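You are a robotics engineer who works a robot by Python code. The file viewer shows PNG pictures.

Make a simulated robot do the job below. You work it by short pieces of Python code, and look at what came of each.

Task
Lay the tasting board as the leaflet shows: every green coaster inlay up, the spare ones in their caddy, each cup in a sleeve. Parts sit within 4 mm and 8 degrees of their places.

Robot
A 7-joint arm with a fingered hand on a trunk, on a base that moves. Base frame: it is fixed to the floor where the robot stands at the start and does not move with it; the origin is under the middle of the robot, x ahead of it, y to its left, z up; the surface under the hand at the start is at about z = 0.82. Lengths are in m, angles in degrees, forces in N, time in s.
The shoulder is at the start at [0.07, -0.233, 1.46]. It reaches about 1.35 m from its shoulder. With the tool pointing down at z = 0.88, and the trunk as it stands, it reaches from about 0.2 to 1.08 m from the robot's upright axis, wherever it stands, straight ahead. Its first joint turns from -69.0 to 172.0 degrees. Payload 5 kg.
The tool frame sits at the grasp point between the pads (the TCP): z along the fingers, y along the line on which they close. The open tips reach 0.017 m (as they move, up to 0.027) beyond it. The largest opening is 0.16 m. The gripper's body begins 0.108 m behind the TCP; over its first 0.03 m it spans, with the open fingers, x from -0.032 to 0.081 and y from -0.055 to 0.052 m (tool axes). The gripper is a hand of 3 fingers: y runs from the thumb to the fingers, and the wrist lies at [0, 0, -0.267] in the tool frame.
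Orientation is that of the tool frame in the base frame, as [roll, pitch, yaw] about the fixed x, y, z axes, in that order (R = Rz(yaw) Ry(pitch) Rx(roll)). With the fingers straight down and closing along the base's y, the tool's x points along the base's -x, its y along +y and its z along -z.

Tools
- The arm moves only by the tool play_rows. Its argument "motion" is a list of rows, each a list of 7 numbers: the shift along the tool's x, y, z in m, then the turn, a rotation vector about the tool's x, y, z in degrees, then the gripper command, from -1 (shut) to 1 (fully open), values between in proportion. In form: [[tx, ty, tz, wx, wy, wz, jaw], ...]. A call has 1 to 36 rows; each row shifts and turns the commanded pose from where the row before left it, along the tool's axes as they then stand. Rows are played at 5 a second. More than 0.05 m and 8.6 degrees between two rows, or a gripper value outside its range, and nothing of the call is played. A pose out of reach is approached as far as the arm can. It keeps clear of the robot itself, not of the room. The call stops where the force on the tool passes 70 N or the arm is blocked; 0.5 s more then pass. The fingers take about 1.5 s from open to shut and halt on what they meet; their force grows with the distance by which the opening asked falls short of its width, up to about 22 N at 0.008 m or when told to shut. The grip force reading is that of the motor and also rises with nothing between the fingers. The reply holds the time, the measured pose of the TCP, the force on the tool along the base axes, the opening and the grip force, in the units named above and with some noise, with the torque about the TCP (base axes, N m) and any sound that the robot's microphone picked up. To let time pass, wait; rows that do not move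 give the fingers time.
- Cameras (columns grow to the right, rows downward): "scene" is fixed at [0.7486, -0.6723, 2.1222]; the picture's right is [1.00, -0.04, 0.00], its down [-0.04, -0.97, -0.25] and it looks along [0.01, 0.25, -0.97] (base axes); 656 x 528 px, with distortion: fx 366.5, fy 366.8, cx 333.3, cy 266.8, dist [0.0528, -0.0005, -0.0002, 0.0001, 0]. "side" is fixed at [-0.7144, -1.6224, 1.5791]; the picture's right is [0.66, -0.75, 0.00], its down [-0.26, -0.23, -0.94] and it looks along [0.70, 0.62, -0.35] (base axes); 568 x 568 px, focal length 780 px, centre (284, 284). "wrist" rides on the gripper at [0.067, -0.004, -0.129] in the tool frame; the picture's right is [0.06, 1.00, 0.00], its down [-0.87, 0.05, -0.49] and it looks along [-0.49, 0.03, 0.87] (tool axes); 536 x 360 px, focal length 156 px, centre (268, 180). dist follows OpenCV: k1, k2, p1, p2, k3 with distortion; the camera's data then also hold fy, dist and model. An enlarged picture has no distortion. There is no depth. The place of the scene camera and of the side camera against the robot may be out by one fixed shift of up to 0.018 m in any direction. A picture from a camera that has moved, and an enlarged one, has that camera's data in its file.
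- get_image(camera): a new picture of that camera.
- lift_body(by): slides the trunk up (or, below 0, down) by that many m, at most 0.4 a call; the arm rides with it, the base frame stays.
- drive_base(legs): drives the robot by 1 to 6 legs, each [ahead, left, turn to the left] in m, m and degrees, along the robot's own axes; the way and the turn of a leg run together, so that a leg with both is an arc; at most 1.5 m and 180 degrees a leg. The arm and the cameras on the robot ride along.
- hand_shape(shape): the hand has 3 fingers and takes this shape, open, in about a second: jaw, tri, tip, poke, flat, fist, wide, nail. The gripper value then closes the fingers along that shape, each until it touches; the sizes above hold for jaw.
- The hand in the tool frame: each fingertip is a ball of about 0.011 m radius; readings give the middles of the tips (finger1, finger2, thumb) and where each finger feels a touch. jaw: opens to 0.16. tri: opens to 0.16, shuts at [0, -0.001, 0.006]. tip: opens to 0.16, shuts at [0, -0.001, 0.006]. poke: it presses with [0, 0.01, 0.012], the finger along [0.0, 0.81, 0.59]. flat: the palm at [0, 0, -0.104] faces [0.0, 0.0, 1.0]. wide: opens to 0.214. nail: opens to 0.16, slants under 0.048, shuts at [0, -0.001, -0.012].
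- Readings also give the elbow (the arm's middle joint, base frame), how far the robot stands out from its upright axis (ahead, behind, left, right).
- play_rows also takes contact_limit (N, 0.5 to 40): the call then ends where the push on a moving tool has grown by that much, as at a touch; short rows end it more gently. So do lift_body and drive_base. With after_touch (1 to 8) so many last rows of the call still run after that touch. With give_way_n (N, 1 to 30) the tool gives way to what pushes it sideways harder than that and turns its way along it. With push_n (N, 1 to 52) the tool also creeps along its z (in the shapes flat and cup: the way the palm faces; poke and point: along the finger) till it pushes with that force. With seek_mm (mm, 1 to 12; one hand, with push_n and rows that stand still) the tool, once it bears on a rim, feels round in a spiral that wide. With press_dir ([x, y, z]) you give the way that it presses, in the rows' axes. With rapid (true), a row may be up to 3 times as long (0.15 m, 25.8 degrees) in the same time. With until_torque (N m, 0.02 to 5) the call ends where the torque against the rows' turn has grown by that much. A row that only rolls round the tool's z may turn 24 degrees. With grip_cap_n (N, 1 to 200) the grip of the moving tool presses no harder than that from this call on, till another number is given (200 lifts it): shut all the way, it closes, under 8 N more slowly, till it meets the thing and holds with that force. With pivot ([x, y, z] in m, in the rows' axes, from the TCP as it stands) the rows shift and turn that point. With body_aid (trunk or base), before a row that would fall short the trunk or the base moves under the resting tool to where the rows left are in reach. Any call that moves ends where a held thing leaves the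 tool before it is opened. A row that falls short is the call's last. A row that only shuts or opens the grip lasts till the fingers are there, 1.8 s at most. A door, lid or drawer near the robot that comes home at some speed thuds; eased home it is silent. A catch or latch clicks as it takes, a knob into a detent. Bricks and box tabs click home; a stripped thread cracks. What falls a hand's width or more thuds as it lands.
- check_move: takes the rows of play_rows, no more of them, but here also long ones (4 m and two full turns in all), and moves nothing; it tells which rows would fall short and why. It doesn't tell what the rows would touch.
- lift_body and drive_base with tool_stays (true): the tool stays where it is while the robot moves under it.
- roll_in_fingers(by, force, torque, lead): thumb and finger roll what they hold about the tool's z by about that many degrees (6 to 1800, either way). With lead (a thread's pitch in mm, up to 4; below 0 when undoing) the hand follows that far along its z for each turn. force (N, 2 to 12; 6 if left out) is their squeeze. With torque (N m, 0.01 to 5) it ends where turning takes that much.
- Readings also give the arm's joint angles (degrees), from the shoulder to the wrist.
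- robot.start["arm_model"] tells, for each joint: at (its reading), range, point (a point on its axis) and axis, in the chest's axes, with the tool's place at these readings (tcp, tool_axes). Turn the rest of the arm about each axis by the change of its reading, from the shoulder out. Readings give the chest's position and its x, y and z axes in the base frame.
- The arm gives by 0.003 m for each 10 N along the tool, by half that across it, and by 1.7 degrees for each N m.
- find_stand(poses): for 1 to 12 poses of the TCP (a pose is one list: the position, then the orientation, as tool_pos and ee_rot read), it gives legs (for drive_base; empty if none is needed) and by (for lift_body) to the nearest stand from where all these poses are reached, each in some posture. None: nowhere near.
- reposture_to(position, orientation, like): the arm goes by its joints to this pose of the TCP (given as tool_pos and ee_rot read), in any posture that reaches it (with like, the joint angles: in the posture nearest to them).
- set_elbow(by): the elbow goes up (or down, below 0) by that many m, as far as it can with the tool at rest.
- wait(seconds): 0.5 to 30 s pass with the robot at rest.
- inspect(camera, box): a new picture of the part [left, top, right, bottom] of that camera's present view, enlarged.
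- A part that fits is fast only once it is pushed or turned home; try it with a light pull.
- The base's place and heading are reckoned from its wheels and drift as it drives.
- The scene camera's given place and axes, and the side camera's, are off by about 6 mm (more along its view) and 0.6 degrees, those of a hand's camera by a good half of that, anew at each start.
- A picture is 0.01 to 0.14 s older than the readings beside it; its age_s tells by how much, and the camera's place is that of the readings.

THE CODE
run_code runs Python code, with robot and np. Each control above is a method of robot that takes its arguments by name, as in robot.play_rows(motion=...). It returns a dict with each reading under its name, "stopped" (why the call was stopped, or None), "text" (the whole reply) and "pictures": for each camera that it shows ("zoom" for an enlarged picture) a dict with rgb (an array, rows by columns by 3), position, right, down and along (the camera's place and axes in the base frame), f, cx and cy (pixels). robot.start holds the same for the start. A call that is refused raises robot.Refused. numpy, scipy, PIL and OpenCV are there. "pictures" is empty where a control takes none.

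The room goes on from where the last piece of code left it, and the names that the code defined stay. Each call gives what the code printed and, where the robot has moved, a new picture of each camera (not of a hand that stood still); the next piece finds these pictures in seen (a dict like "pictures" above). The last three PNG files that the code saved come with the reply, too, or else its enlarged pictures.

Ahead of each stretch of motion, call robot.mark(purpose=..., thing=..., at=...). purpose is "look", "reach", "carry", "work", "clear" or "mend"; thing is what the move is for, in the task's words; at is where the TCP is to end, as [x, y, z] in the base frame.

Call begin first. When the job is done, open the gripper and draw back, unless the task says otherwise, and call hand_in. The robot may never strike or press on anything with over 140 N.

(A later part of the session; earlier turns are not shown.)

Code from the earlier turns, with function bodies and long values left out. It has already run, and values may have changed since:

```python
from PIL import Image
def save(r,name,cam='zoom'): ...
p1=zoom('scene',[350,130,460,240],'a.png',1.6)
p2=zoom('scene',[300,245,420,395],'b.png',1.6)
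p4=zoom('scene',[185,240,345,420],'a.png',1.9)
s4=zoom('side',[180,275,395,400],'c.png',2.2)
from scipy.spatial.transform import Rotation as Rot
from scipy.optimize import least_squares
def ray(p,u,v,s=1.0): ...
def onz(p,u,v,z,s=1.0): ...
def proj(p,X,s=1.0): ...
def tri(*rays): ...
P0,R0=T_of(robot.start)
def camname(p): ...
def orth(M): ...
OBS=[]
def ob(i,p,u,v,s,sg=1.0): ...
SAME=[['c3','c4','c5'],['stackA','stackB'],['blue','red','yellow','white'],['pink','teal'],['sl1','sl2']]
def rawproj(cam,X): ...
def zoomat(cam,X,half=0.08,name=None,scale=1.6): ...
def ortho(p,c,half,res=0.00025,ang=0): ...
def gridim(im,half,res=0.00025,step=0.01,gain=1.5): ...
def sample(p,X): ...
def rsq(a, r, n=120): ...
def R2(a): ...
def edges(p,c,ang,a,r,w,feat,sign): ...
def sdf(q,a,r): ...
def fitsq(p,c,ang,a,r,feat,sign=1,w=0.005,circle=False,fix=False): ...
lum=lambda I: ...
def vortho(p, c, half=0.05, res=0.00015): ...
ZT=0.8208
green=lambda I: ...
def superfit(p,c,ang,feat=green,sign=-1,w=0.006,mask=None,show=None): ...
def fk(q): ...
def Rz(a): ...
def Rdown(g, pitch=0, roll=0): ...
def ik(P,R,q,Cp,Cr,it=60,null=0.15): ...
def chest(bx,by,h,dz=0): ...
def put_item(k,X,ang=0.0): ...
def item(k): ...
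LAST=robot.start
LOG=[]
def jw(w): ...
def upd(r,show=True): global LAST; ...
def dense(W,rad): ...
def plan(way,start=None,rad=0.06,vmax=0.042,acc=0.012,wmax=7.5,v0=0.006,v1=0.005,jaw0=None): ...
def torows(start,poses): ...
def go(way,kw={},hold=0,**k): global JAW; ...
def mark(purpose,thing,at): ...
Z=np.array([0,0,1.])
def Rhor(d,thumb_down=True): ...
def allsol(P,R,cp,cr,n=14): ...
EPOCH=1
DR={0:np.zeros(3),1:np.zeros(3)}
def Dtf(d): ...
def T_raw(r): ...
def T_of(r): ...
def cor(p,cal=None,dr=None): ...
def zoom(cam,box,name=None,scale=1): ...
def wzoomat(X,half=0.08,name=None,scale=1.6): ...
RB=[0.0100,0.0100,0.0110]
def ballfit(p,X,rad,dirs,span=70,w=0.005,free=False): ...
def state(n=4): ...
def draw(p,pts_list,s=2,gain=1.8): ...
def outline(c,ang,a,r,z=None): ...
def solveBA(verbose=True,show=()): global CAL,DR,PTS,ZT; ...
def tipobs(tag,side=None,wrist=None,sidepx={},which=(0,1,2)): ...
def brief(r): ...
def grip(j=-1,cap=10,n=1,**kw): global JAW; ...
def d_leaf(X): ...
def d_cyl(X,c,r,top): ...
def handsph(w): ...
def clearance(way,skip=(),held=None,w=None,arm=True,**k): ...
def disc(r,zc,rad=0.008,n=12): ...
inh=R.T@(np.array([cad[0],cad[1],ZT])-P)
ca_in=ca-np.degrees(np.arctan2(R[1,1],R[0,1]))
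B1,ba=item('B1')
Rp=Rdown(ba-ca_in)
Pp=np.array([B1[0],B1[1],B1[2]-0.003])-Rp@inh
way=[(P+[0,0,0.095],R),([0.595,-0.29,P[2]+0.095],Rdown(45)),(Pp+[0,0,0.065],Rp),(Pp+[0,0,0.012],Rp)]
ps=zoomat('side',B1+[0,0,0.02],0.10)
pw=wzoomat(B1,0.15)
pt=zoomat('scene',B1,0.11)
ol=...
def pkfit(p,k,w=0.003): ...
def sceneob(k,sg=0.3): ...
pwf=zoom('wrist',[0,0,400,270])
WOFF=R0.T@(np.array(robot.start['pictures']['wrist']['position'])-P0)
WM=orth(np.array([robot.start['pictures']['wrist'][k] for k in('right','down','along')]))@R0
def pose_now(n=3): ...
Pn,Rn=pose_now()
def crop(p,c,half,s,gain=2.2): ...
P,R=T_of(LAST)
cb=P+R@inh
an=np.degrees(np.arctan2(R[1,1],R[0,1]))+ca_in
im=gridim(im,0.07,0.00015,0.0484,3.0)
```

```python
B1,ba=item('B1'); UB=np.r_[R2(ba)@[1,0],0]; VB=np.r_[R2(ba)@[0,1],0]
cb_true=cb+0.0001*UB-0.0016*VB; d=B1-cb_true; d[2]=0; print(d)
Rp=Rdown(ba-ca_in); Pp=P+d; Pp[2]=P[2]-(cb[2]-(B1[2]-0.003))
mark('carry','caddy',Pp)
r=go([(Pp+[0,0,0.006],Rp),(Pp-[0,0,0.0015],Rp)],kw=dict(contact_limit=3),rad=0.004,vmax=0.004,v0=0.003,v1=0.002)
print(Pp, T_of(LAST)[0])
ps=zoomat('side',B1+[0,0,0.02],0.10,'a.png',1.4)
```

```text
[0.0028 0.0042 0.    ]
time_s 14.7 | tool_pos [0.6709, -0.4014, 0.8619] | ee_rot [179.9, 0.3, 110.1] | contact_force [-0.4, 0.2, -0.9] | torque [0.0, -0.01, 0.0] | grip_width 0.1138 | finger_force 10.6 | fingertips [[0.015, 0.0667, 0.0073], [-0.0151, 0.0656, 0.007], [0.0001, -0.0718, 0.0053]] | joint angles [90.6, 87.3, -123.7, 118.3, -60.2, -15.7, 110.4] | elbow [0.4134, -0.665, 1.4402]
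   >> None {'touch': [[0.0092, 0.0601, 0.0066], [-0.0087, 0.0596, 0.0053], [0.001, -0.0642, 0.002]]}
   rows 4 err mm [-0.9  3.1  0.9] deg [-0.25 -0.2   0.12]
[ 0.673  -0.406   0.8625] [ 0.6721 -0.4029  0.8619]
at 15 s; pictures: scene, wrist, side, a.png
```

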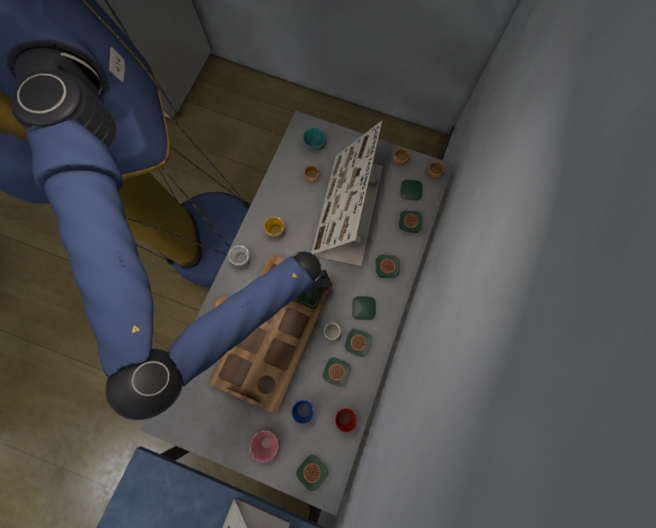

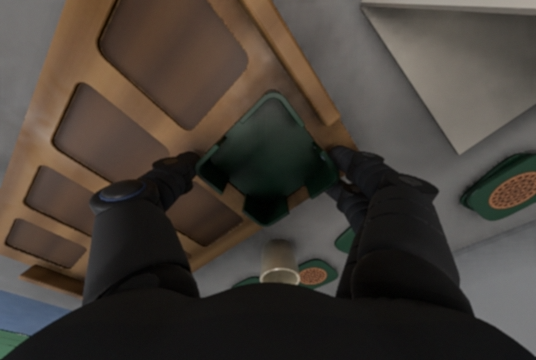

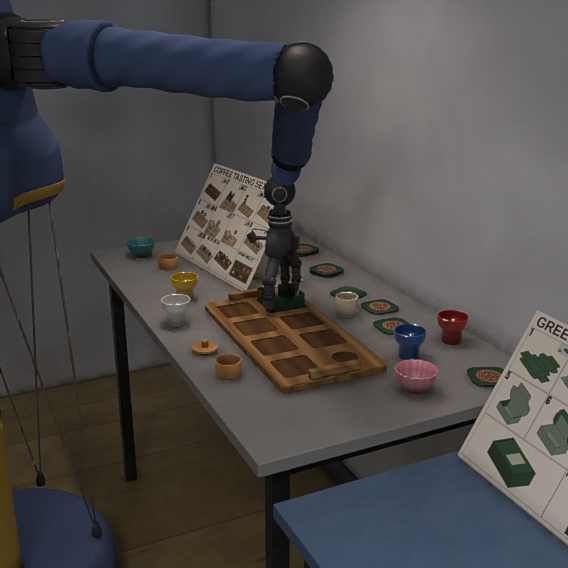

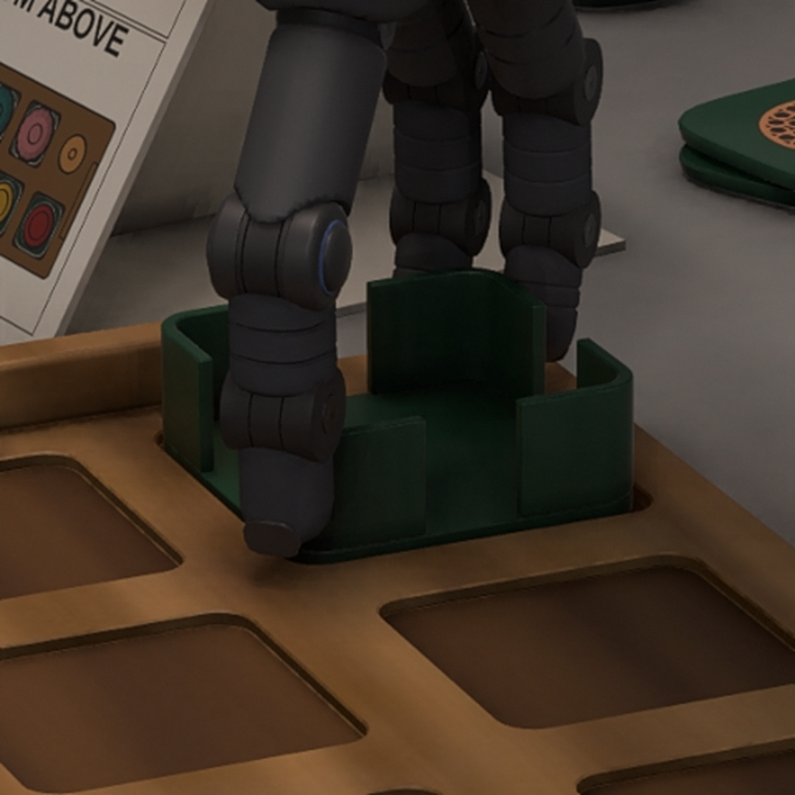

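```python
P,R=T_of(LAST); inh2=R.T@(0.0001*UB-0.0016*VB)+inh; cb=P+R@inh2; print('pred',cb,(cb-B1)@UB,(cb-B1)@VB)
pwf=zoom('wrist',[100,40,400,260]); pt=zoomat('scene',B1,0.09)
ims=[gridim(ortho(p,[B1[0],B1[1],z],0.065,0.0002,ba)[0],0.065,0.0002,0.0484,3.0) for p,z in ((pt,cb[2]+0.0357),(pwf,cb[2]+0.0357),(ps,cb[2]+0.0357),(pwf,B1[2]))]
Image.fromarray(np.vstack([np.hstack(ims[:2]),np.hstack(ims[2:])])).save('a.png')
for l in LOG: print(l['time_s'],l['tool_pos'],l['chest position'],l['chest axes'][2],l['robot x, y, heading'])
for l in LOG:
    x,Rr,_,_=fk(l['joint angles']); print((np.array(l['chest position'])+orth(np.array(l['chest axes']).T)@x-l['tool_pos'])*1000)
```

```text
pred [ 0.6734 -0.4041  0.8344] -0.0017549724898642705 0.002394151349375644
3.1 [0.7963, 0.0855, 1.0572] [0.1147, 0.0734, 1.4602] [0.0057, -0.002, 1.0] [0.1064, 0.08, 13.3]
6.2 [0.5944, -0.0238, 0.8946] [0.1122, 0.071, 1.4583] [0.0047, -0.003, 1.0] [0.1062, 0.0799, 13.2]
7.6 [0.5926, -0.0216, 0.8475] [0.1122, 0.071, 1.4588] [0.0047, -0.0031, 1.0] [0.1062, 0.0799, 13.2]
9.6 [0.5926, -0.0216, 0.8476] [0.1122, 0.071, 1.4588] [0.0047, -0.0031, 1.0] [0.1062, 0.0799, 13.2]
13.2 [0.669, -0.4087, 0.8717] [0.1093, 0.0671, 1.4583] [0.0035, -0.0056, 1.0] [0.1062, 0.0799, 13.2]
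14.7 [0.6709, -0.4014, 0.8619] [0.1093, 0.0671, 1.4583] [0.0035, -0.0056, 1.0] [0.1062, 0.0799, 13.2]
[-5.6391  1.0447  4.9483]
[-4.9706  0.5268  2.5711]
[-5.2618  0.4723  2.7315]
[-5.0456 -0.217   2.6153]
[-5.5528 -0.406   3.2804]
[-5.6743 -0.9988  3.8019]
at 15 s; pictures: a.png
```

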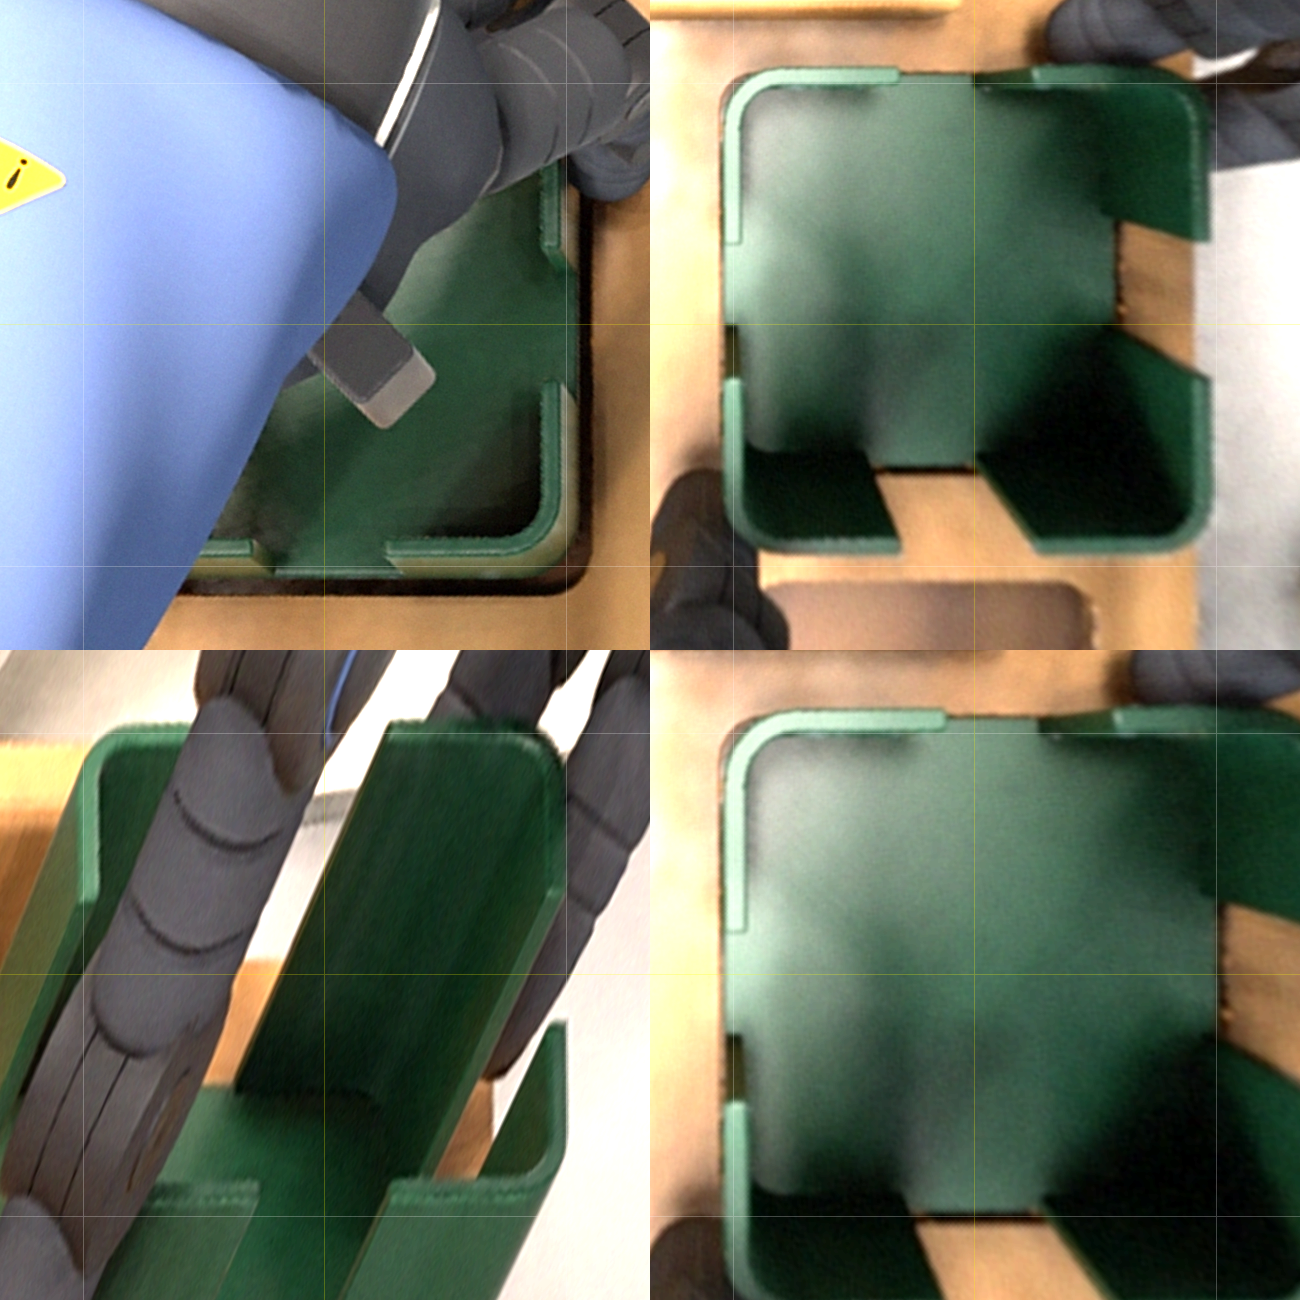

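```python
P,R=T_of(LAST); tgt=P+0.001*UB-0.002*VB+[0,0,-0.004]
mark('carry','caddy',tgt)
r=go([(P+0.001*UB-0.002*VB+[0,0,-0.0005],R),(tgt,R)],kw=dict(contact_limit=3),rad=0.001,vmax=0.002,v0=0.002,v1=0.002)
print(T_of(LAST)[0]-P)
P,R=T_of(LAST); cb=P+R@inh2; print('pred',cb,(cb-B1)@UB,(cb-B1)@VB)
pt=zoomat('scene',B1,0.09); ps=zoomat('side',B1+[0,0,0.02],0.10)
ims=[gridim(ortho(p,[B1[0],B1[1],z],0.065,0.0002,ba)[0],0.065,0.0002,0.0484,3.0) for p,z in ((pt,cb[2]+0.0357),(ps,cb[2]+0.0357))]
Image.fromarray(np.hstack(ims)).save('a.png')
```

```text
time_s 16.1 | tool_pos [0.6728, -0.4043, 0.8611] | ee_rot [179.9, 0.3, 110.1] | contact_force [-0.4, -0.1, 0.6] | torque [-0.04, 0.06, 0.0] | grip_width 0.1127 | finger_force 9.9 | fingertips [[0.0152, 0.0643, 0.006], [-0.0151, 0.0656, 0.007], [0.0001, -0.0718, 0.0053]] | joint angles [90.4, 87.3, -123.6, 118.0, -60.1, -15.6, 110.1] | elbow [0.4134, -0.665, 1.4402]
   >> stopped in row 3: the force on the tool changed by as much as was asked; the commanded pose now lies on the row's line, as far along as the tool got {'touch': [[0.0089, 0.0589, 0.0058], [-0.0091, 0.0599, 0.0063], [0.0009, -0.0648, 0.0013]], 'stopped in row 3': "the force on the tool changed by as much as was asked; the commanded pose now lies on the row's line, as far along as the tool got"}
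   rows 3 err mm [ 1.8 -0.7  3.2] deg [ 0. -0.  0.]
[ 0.0019 -0.0029 -0.0008]
pred [ 0.6753 -0.407   0.8336] 0.0011922152273252105 0.0005682037708162617
at 16 s; pictures: scene, wrist, side, a.png
```

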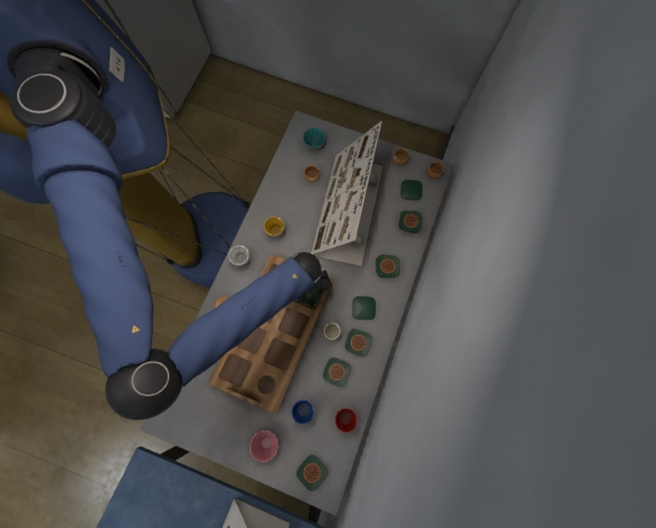

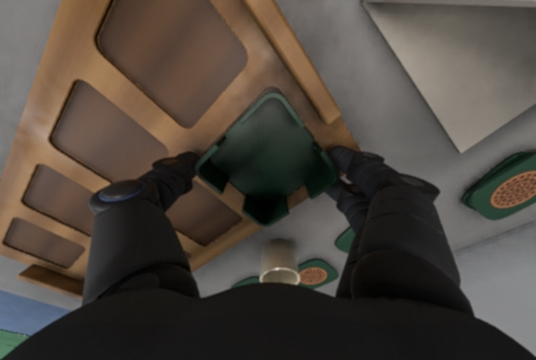

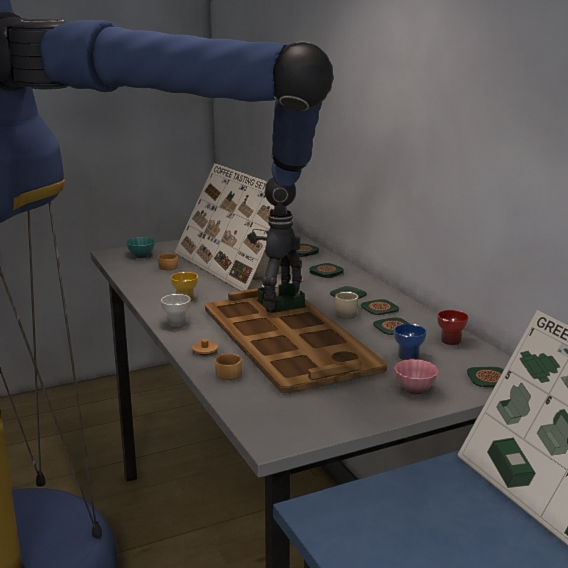

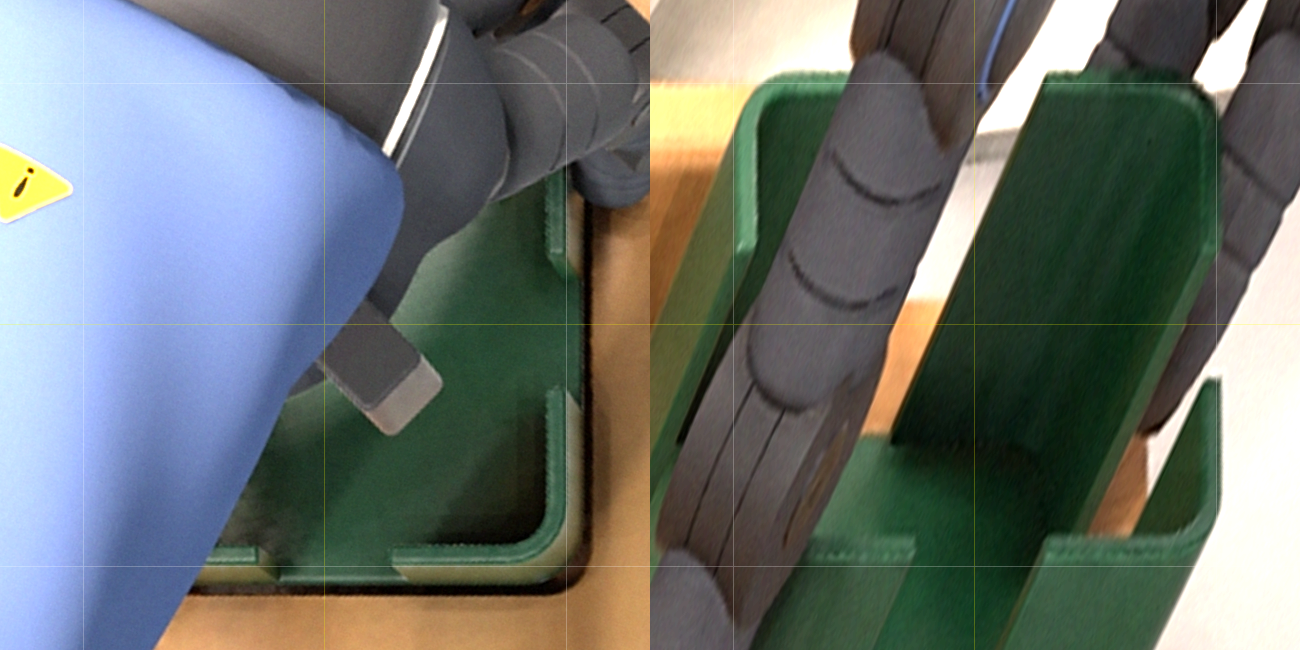

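```python
P,R=T_of(LAST)
wp=np.array([0.80,-0.47,0.95])
mark('clear','caddy',wp)
r=grip(jw(0.135),10)
way=[(P+[0,0,0.075],R),(wp,Rdown(110))]
clearance(way); r=go(way)
mark('reach','green coaster',item('stackB')[0])
r=upd(robot.hand_shape(shape='tip')); JAW=1.0
ps=zoomat('side',wp+[0,0,0.04],0.14,'a.png',1.6); pt=zoomat('scene',B1,0.09,'b.png',1.0)
```

```text
time_s 17.4 | tool_pos [0.6727, -0.4042, 0.8612] | ee_rot [179.9, 0.3, 110.1] | contact_force [0.3, 0.1, -0.2] | torque [0.01, 0.01, 0.02] | grip_width 0.1318 | finger_force 0.1 | fingertips [[0.0148, 0.0779, 0.0056], [-0.0153, 0.0781, 0.0064], [0.0002, -0.0795, 0.0039]] | joint angles [90.4, 87.3, -123.6, 118.0, -60.1, -15.6, 110.1] | elbow [0.4134, -0.665, 1.4402]
   >> None {'mean force': [0.09, 0.17, -0.04]}
   clearance: {'leaf': (46, 10)} of 23 ik err 0.0 q end [  89.   84. -108.  102.  -72.   -4.   11.]
time_s 21.3 | tool_pos [0.7988, -0.4685, 0.9508] | ee_rot [179.9, 0.2, -160.1] | contact_force [-0.4, -0.7, -0.2] | torque [0.0, -0.01, 0.02] | grip_width 0.1318 | finger_force 0.0 | fingertips [[0.0147, 0.0793, 0.0056], [-0.0153, 0.0781, 0.0064], [0.0002, -0.0795, 0.0039]] | joint angles [92.0, 85.0, -110.8, 103.7, -71.4, -4.5, 11.6] | elbow [0.4412, -0.6574, 1.4527]
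   rows 17 err mm [ 0.  -0.   0.8] deg [ 0.16 -0.15 -0.13]
time_s 22.2 | tool_pos [0.7992, -0.4684, 0.9507] | ee_rot [179.9, 0.2, -160.2] | contact_force [-0.5, 0.0, 0.0] | torque [0.02, 0.01, 0.0] | grip_width 0.1594 | finger_force 0.0 | fingertips [[0.0151, 0.0906, 0.0063], [-0.0155, 0.0899, 0.0065], [0.0, -0.0917, 0.005]] | joint angles [92.0, 85.0, -110.8, 103.7, -71.4, -4.5, 11.6] | elbow [0.4412, -0.6574, 1.4527]
at 22 s; pictures: scene, wrist, side, a.png, b.png
```

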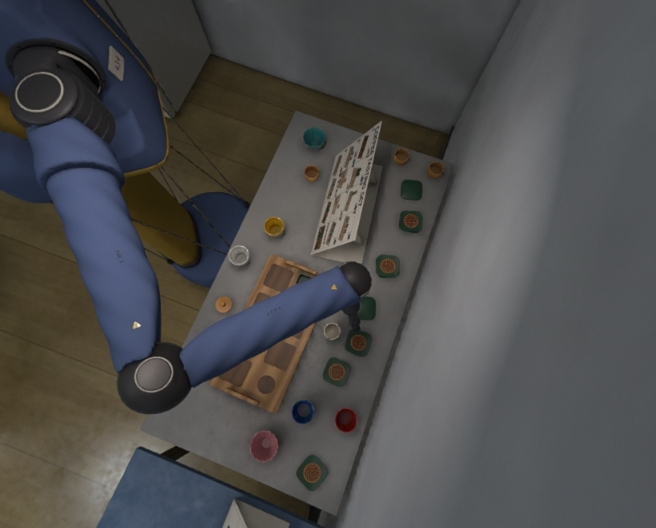

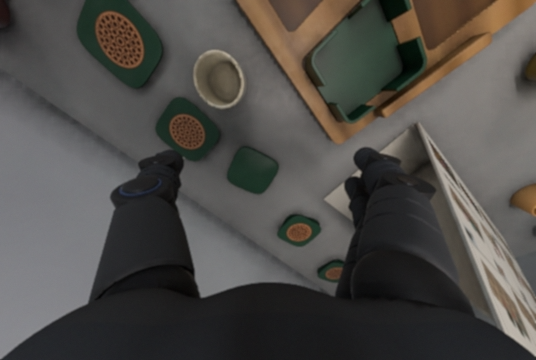

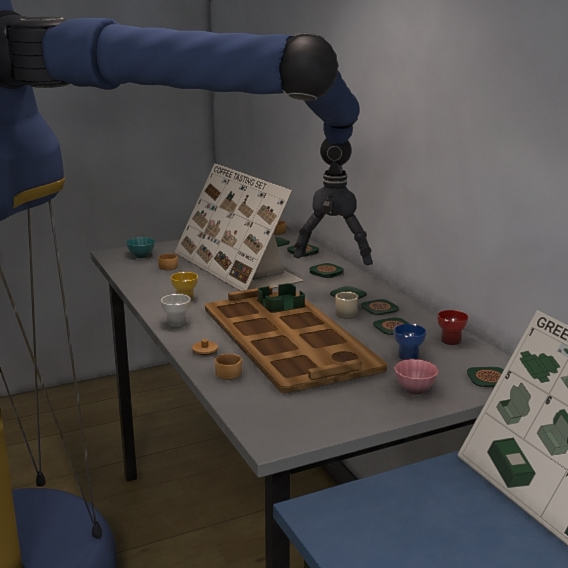

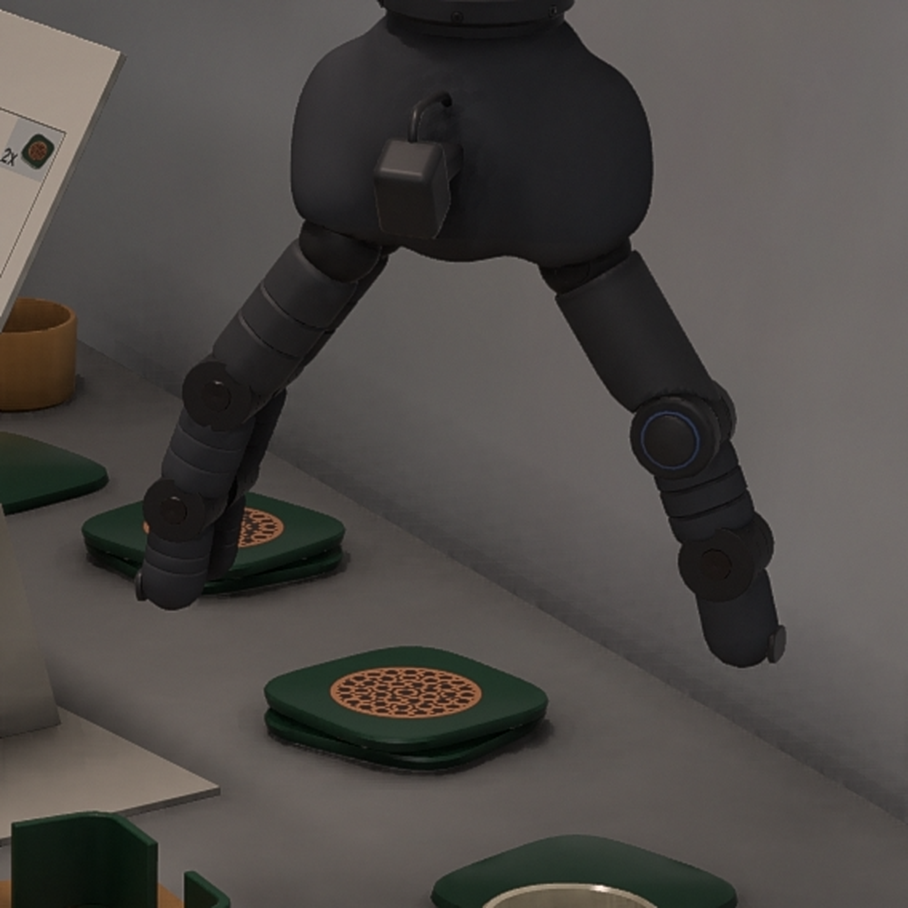

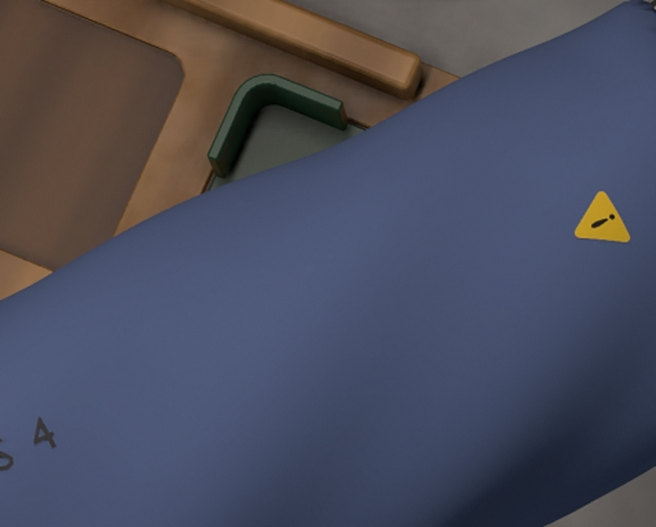

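```python
copper=lambda I:(I[...,0]-I[...,1])/(I.mean(-1)+10)*100
def inlay(p,c,w=0.004):
    c,_,a,_,e=fitsq(p,c,0,0.0267,0,copper,-1,w,circle=True); return c,a,e
for k in ('c3','c4','stackB'):
    p=wzoomat(PTS[k],0.05); c,a,e=inlay(p,PTS[k]); print(k,((c-PTS[k])*1000).round(1),round(a*2000,1),round(e,2))
    p2_=p2; c2,a2,e2=inlay(p2,PTS[k]); print('   scene',((c2-PTS[k])*1000).round(1),round(a2*2000,1))
    ob(k,p,*proj(cor(p),c+(PTS[k]-c2)),1,0.7)
solveBA()
sB,aB=item('stackB'); Rg=Rdown(aB+180); Pg=np.array([sB[0],sB[1],ZT+0.0165+0.006])
way=[([0.90,-0.43,0.94],Rdown(150),jw(0.11)),(Pg+[0,0,0.06],Rg,jw(0.098)),(Pg+[0,0,0.025],Rg)]
clearance(way,w=0.13)
mark('reach','green coaster',Pg); r=go(way,hold=2)
ps=zoomat('side',sB+[0,0,0.04],0.11,'a.png',1.6)
```

```text
c3 [ 1.6 -1.1  0. ] 54.6 0.1
   scene [-0.1  0.2  0. ] 55.0
c4 [ 1.3 -2.1  0. ] 54.5 0.1
   scene [-0.2 -0.2  0. ] 55.0
stackB [1.  0.1 0. ] 54.3 0.1
   scene [0.3 0.4 0. ] 55.3
  res teal wrist [-0.3  1.1]
cost 15.0 ZT 0.8199 drift {1: [0.7, -1.4, np.float64(-0.07)]}
   scene [  1.5 -13.5  -5.3] [0.36 0.31 0.18]
   side [-1.5  0.3  3.2] [0.04 0.45 0.09]
   wrist [ 0.1  4.6 -0.4] [-0.18  0.19 -0.07]
   clearance: {'leaf': (25, 16), 'wall': (21, 16)} of 17 ik err 0.0 q end [  83.   59. -110.   81.  -64.    0.  -42.]
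time_s 25.9 | tool_pos [0.969, -0.3235, 0.8688] | ee_rot [180.0, -0.1, -101.1] | contact_force [0.6, 0.0, 0.1] | torque [-0.03, 0.04, 0.04] | grip_width 0.0975 | finger_force 0.1 | fingertips [[0.0146, 0.0587, 0.006], [-0.0148, 0.0592, 0.0065], [0.0001, -0.0613, 0.0051]] | joint angles [90.2, 58.9, -119.8, 84.3, -60.5, 2.5, -39.4] | elbow [0.6434, -0.5121, 1.4405]
   >> None {'mean force': [0.03, 0.07, -0.11]}
   rows 14 err mm [ 0.3 -2.8  1.4] deg [-0.1   0.02 -0.15]
at 26 s; pictures: scene, wrist, side, a.png
```

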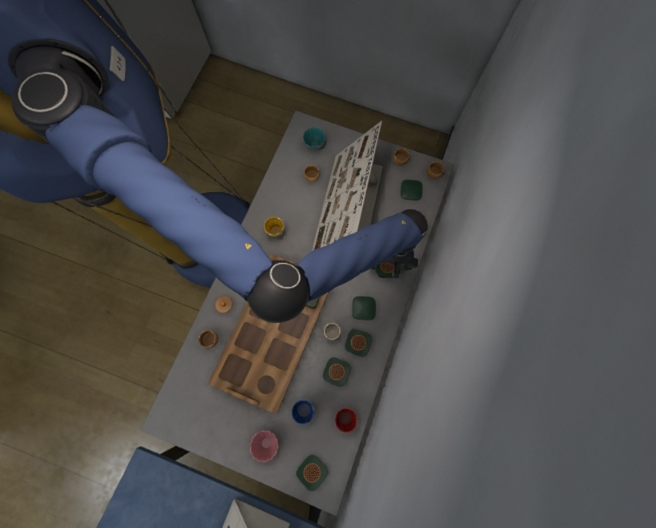

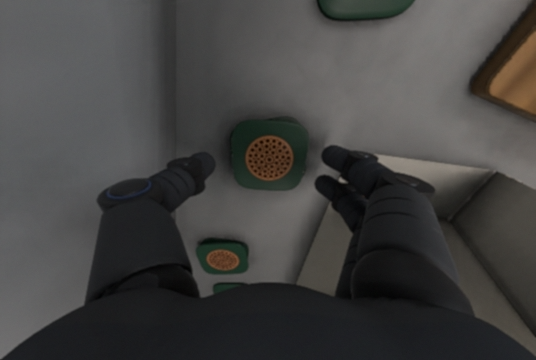

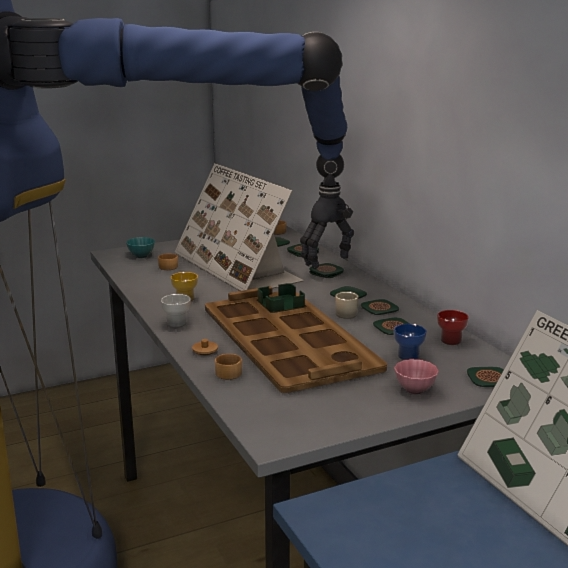

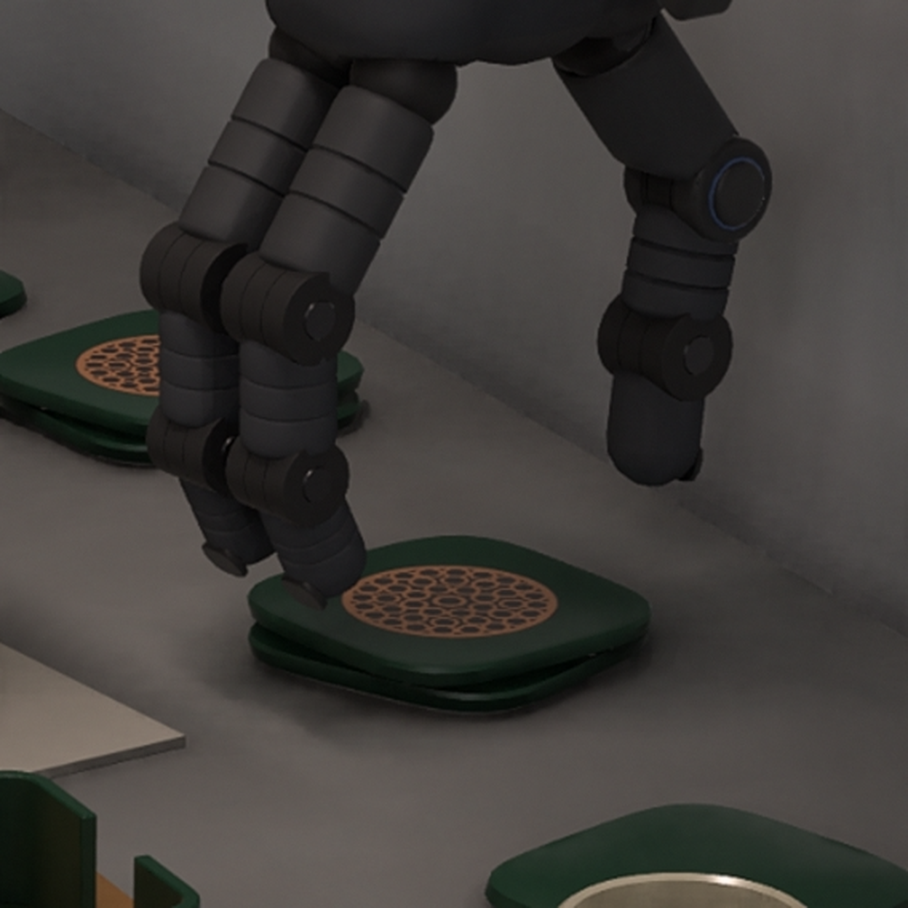

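```python
def sup(c,ang,a=0.0418,n=4.2,N=160,z=None):
    t=np.linspace(0,2*np.pi,N,endpoint=False); d=np.stack([np.cos(t),np.sin(t)],1); r=a/((np.abs(d)**n).sum(1))**(1/n)
    P=(d*r[:,None])@R2(ang).T+np.array(c)[:2]; return np.c_[P,np.full(N,c[2] if z is None else z)]
def supd(XY,c,ang,a=0.0418,n=4.2):
    q=np.abs((np.atleast_2d(XY)[:,:2]-np.array(c)[:2])@R2(ang))+1e-9; return (q[:,0]**n+q[:,1]**n)**(1/n)-a
def lowerfit(p,ctop,atop,a0):
    c=np.array([ctop[0],ctop[1],ZT+0.0055]); ang=a0; q=cor(p)
    for ww in (0.004,0.002):
        E,g=edges(p,c,ang,0.0415,0.021,ww,green,-1)
        E3=np.c_[E,np.full(len(E),c[2])]; up=q['position']+(E3-q['position'])*((ctop[2]-q['position'][2])/(c[2]-q['position'][2]))
        ok=(supd(up,ctop,atop)>0.0015)&(g>0.3*np.median(g)); E=E[ok]
        s=least_squares(lambda x:supd(E,x[:2],x[2]),[c[0],c[1],ang],loss='cauchy',f_scale=0.0003,x_scale=[.01,.01,10]); c[:2]=s.x[:2]; ang=s.x[2]
    return c,ang,len(E),np.median(np.abs(s.fun))*1000
sB,aB=item('stackB'); sA,aA=item('stackA')
lB=lowerfit(p2,sB,aB,aB+18); lA=lowerfit(p1,sA,aA,aA-14); print(lB,sB,aB); print(lA,sA,aA)
pw=wzoomat(sB,0.075); c,a,e=inlay(pw,PTS['stackB']); print('wrist inlay',((c-PTS['stackB'])*1000).round(1),a*2000)
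Image.fromarray(draw(pw,[(sup(sB,aB),(255,255,0)),(sup(lB[0],lB[1]),(0,255,255))],2,2.2)).save('a.png')
for nm,top,at,low in (('B',sB,aB,lB),('A',sA,aA,lA)):
  for g in (at+180,at+90):
    Rg=Rdown(g); Ot=sup(top,at,N=720,z=ZT+0.0128); Ol=sup(low[0],low[1],N=720,z=ZT+0.0058)
    for h in (0.0155,0.0165,0.0175):
        out=[]
        for x,sg,rr in ((0.015,1,0.010),(-0.015,1,0.010),(0,-1,0.011)):
            for y in np.arange(0.06,0.04,-0.0001):
                X=np.array([top[0],top[1],ZT+h])+Rg[:,0]*x+Rg[:,1]*y*sg
                if np.linalg.norm(Ot-X,axis=1).min()<rr: break
            out.append((round(y*1000,1),round((np.linalg.norm(Ol-X,axis=1).min()-rr)*1000,1)))
        print(nm,round(g),h,[tuple(map(float,o)) for o in out])
```

```text
(array([ 0.9695, -0.3222,  0.8254]), np.float64(2.281351744269949), 31, np.float64(0.18929384096715712)) [ 0.9695 -0.3226  0.8326] -11.027662640787248
(array([ 1.0713, -0.1502,  0.8254]), np.float64(-17.540282279898143), 31, np.float64(0.10896108311830854)) [ 1.0713 -0.1505  0.8326] -4.3708527442058065
wrist inlay [0.1 1.5 0. ] 54.532430059008355
B 169 0.0155 [(51.2, 5.1), (51.2, 1.3), (52.4, 2.4)]
B 169 0.0165 [(50.9, 5.5), (50.9, 2.1), (52.1, 2.9)]
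B 169 0.0175 [(50.4, 5.9), (50.4, 2.8), (51.7, 3.5)]
B 79 0.0155 [(51.2, 4.7), (51.2, 1.2), (52.4, 2.7)]
B 79 0.0165 [(50.9, 5.2), (50.9, 1.9), (52.1, 3.2)]
B 79 0.0175 [(50.4, 5.6), (50.4, 2.6), (51.7, 3.7)]
A 176 0.0155 [(51.2, 1.4), (51.2, 5.0), (52.4, 2.5)]
A 176 0.0165 [(50.9, 2.1), (50.9, 5.4), (52.1, 3.0)]
A 176 0.0175 [(50.4, 2.8), (50.4, 5.8), (51.7, 3.5)]
A 86 0.0155 [(51.2, 1.2), (51.2, 4.8), (52.4, 2.6)]
A 86 0.0165 [(50.9, 2.0), (50.9, 5.2), (52.1, 3.2)]
A 86 0.0175 [(50.4, 2.7), (50.4, 5.6), (51.7, 3.7)]
at 26 s; pictures: a.png
```

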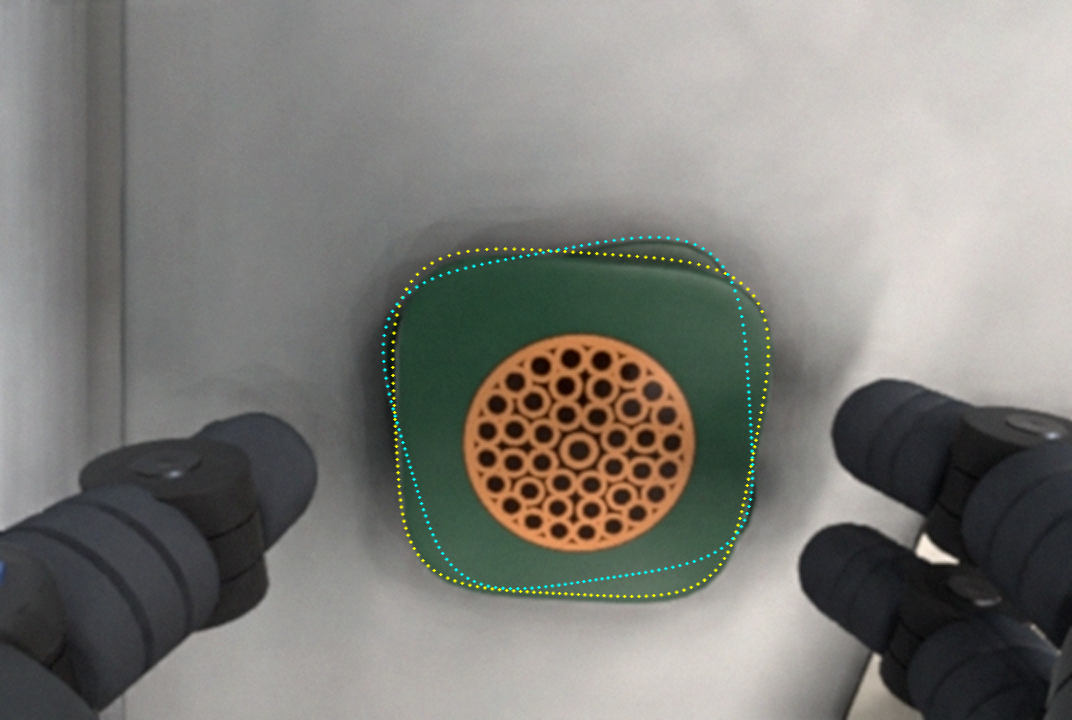

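```python
def tool_of(p):
    R=orth(np.array([p['right'],p['down'],p['along']])).T@WM; P=np.array(p['position'])-R@WOFF; A,t=Dtf(DR[p.get('epoch',0)]); return A@P+t,A@R
def rel_go(p,way,**k):
    # way is given in the frame of the wrist picture p, so the pose noise of that picture drops out
    return go(way,start=tool_of(p),**k)
print(tool_of(pw)[0],T_of(LAST)[0],[pose_now(1)[0] for _ in range(3)])
c,a,e=inlay(pw,PTS['stackB']); Rg=Rdown(aB+180); Pg=np.array([c[0],c[1],ZT+0.016+0.006])+0.0004*Rg[:,1]
mark('reach','green coaster',Pg)
r=rel_go(pw,[(Pg,Rg)],vmax=0.012,v1=0.003,acc=0.006)
ps=zoomat('side',sB+[0,0,0.01],0.085)
P,R=T_of(LAST)
def ballring(p,X,rr):
    d=X-cor(p)['position']; d/=np.linalg.norm(d); e1=np.cross(d,Z); e1/=np.linalg.norm(e1); e2=np.cross(d,e1); t=np.linspace(0,2*np.pi,48)[:,None]; return X+rr*(np.cos(t)*e1+np.sin(t)*e2)
def tiprings(p,r=None):
    r=r or LAST; P,R=T_of(r); return [(ballring(p,P+R@np.array(t),rr),(0,255,255)) for t,rr in zip(r['fingertips'],RB)]
Image.fromarray(draw(ps,tiprings(ps)+[(sup(sB,aB),(255,255,0))],1.8,2.2)).save('a.png')
```

```text
[ 0.9701 -0.3264  0.8683] [ 0.9698 -0.3254  0.8688] [array([ 0.9693, -0.3245,  0.8683]), array([ 0.9693, -0.3245,  0.8683]), array([ 0.9693, -0.3245,  0.8683])]
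time_s 27.1 | tool_pos [0.9663, -0.3164, 0.8423] | ee_rot [179.8, -0.1, -100.6] | contact_force [-0.1, 0.2, -0.2] | torque [-0.04, 0.05, -0.03] | grip_width 0.0975 | finger_force 0.0 | fingertips [[0.0152, 0.0596, 0.0055], [-0.0148, 0.0592, 0.0065], [0.0001, -0.0613, 0.0051]] | joint angles [87.8, 57.6, -119.7, 83.0, -58.7, 2.2, -39.6] | elbow [0.6528, -0.5025, 1.4276]
   rows 4 err mm [-1.5  2.8  0.4] deg [-0.06  0.22  0.35]
at 27 s; pictures: scene, wrist, side, a.png
```

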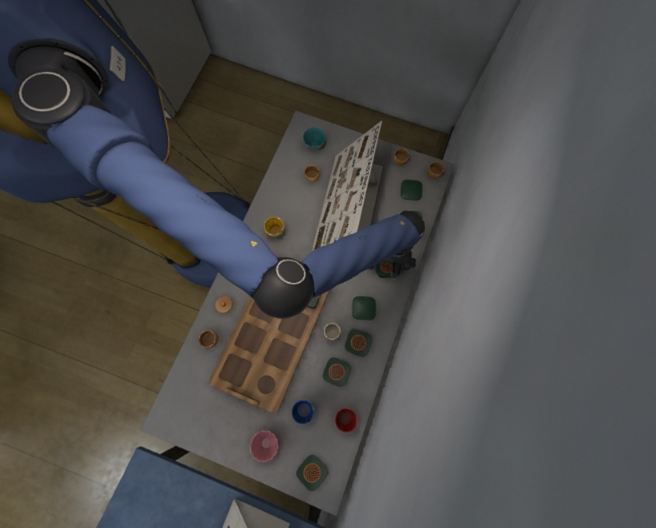

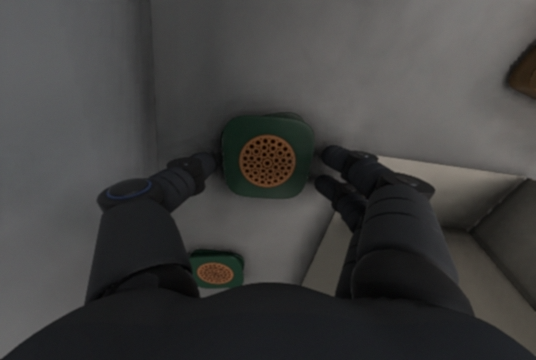

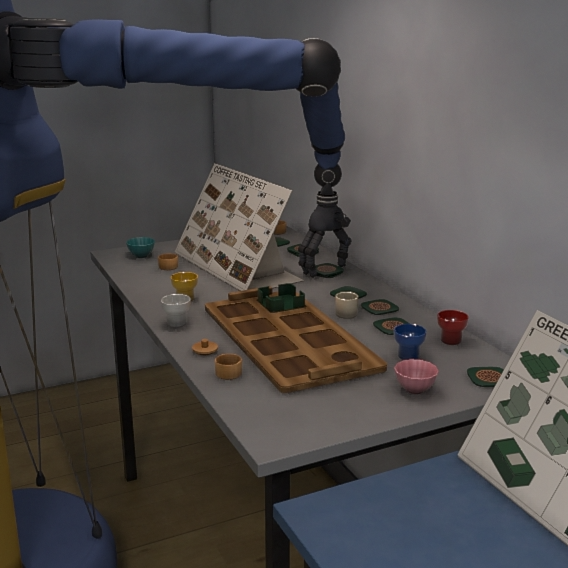

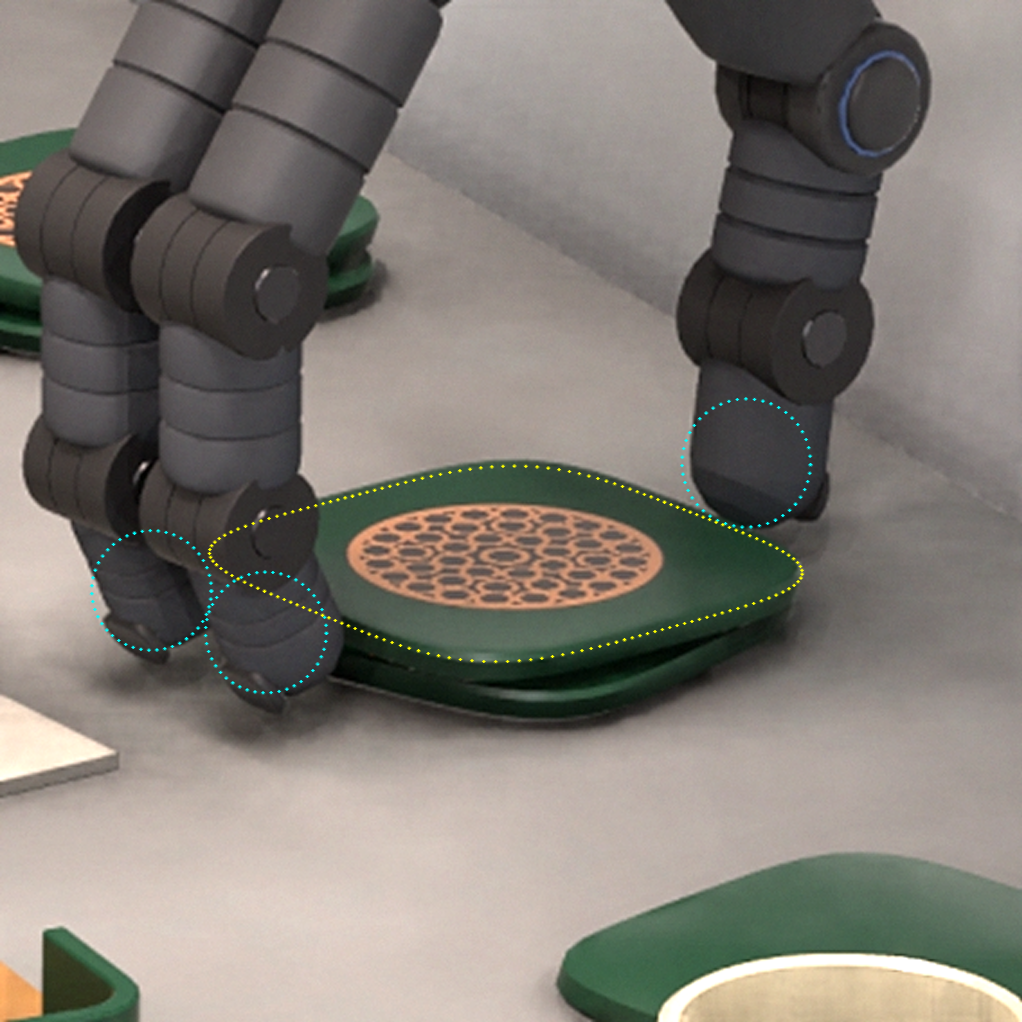

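```python
def see_inlay(X,half=0.06):
    p=wzoomat(X,half); c,a,e=inlay(p,X,0.006); P,R=tool_of(p); return p,c,R.T@(c-P),a,e
p,c,ct,a,e=see_inlay(PTS['stackB']); print(c,ct*1000,a*2000,e,tool_of(p)[0],T_of(LAST)[0])
for l in LOG[-4:]:
    x,Rr,_,_=fk(l['joint angles']); print(l['joint angles'],(np.array(l['chest position'])+orth(np.array(l['chest axes']).T)@x-l['tool_pos'])*1000,l['chest position'],l['chest axes'][2])
print(LAST['text'])
```

```text
[ 0.9697 -0.3207  0.8341] [ 1.7155 -0.5886  7.9571] 54.50073466472199 0.0023149592158992066 [ 0.9694 -0.3189  0.842 ] [ 0.9671 -0.3183  0.8423]
[92.0, 85.0, -110.8, 103.7, -71.4, -4.5, 11.6] [-5.7483 -1.3837  3.8778] [0.1102, 0.067, 1.4629] [0.0038, -0.0058, 1.0]
[92.0, 85.0, -110.8, 103.7, -71.4, -4.5, 11.6] [-6.0758 -1.4809  3.9093] [0.1104, 0.0671, 1.4629] [0.004, -0.0057, 1.0]
[90.2, 58.9, -119.8, 84.3, -60.5, 2.5, -39.4] [-5.3287  0.1947  6.4938] [0.1127, 0.0687, 1.4614] [0.0054, -0.0046, 1.0]
[87.8, 57.6, -119.7, 83.0, -58.7, 2.2, -39.6] [-4.1034  0.3673  6.2828] [0.1129, 0.0689, 1.4614] [0.0055, -0.0045, 1.0]
time_s: 27.1
tool_pos: [0.9663, -0.3164, 0.8423]
ee_rot: [179.8, -0.1, -100.6]
contact_force: [-0.1, 0.2, -0.2]
torque: [-0.04, 0.05, -0.03]
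grip_width: 0.0975
finger_force: 0.0
shape: tip
fingertips: [[0.0152, 0.0596, 0.0055], [-0.0148, 0.0592, 0.0065], [0.0001, -0.0613, 0.0051]]
joint angles: [87.8, 57.6, -119.7, 83.0, -58.7, 2.2, -39.6]
elbow: [0.6528, -0.5025, 1.4276]
joints allow a turn about the tool's z of: [220.0, -140.0]
trunk travel left (down, up): [-0.849, 0.091]
robot x, y, heading: [0.1062, 0.0799, 13.2]
stands out: [0.84, 0.28, 0.28, 0.789]
chest position: [0.1129, 0.0689, 1.4614]
chest axes: [[0.9726, 0.2323, -0.0043], [-0.2322, 0.9726, 0.0056], [0.0055, -0.0045, 1.0]]
at 27 s; pictures: 140_zoom.png
```

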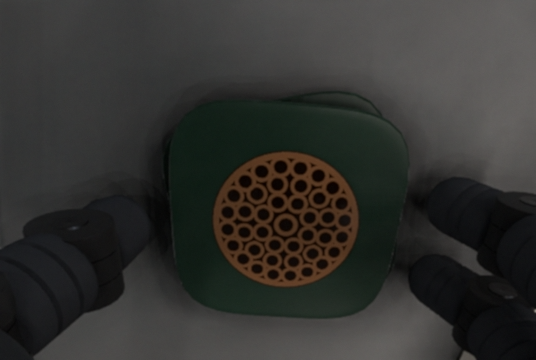

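```python
def now():
    P,R=pose_now(1); A,t=Dtf(DR[EPOCH]); return A@P+t+[0,0,0.0004],A@R
def tool_of(p):
    R=orth(np.array([p['right'],p['down'],p['along']])).T@WM; P=np.array(p['position'])-R@WOFF; A,t=Dtf(DR[p.get('epoch',0)]); return A@P+t+[0,0,0.0004],A@R
def go(way,kw={},hold=0,start=None,**k):
    global JAW
    st,poses=plan(way,start=start or now(),**k); rows=torows(st,poses); rows+=[[0,0,0,0,0,0,rows[-1][6]]]*hold
    for i in range(0,len(rows),36):
        r=robot.play_rows(motion=rows[i:i+36],**kw); JAW=rows[min(i+35,len(rows)-1)][6]
        upd(r,show=(i+36>=len(rows)) or bool(r['stopped']))
        if r['stopped']: break
    P,R=now(); print('   rows',len(rows),'now',P,'err mm',((P-poses[-1][0])*1000).round(1),'deg',np.degrees(Rot.from_matrix(R@poses[-1][1].T).as_rotvec()).round(2))
    return r
def brief(r):
    keys=['time_s','tool_pos','contact_force','torque','grip_width','finger_force','joint angles','mean force','touch']
    print(' | '.join('%s %s'%(k,r[k]) for k in keys if k in r))
    known=set(robot.start.keys())|{'pictures',"joints allow a turn about the tool's z of",'mean force','touch'}
    ex={k:v for k,v in r.items() if k not in known and not k.startswith('stopped')}
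    if r.get('stopped') or ex: print('   >>',r.get('stopped'),ex)
r=grip(-1,6); print(r['fingertips'])
p,c,ct,a,e=see_inlay(PTS['stackB']); print(c,ct*1000,a*2000,e,now()[0])
ps=zoomat('side',sB+[0,0,0.01],0.085); Image.fromarray(draw(ps,[],1.5,2.2)).save('a.png')
```

```text
time_s 28.8 | tool_pos [0.9664, -0.3163, 0.8426] | contact_force [-0.6, 0.0, 0.2] | torque [0.0, -0.04, 0.01] | grip_width 0.078 | finger_force 5.9 | joint angles [87.8, 57.7, -119.7, 83.0, -58.7, 2.1, -39.6] | mean force [0.15, 0.06, -0.09] | touch [[0.0155, 0.0395, 0.0095], [-0.0146, 0.0391, 0.0091], [-0.0002, -0.0436, 0.0089]]
[[0.015, 0.0485, 0.0065], [-0.0137, 0.0479, 0.0066], [0.0005, -0.0531, 0.0052]]
[ 0.9711 -0.3208  0.8341] [ 1.628  -2.0124  8.6804] 54.51531294524381 0.00372080085061198 [ 0.9694 -0.3188  0.8427]
at 29 s; pictures: scene, wrist, side, a.png
```

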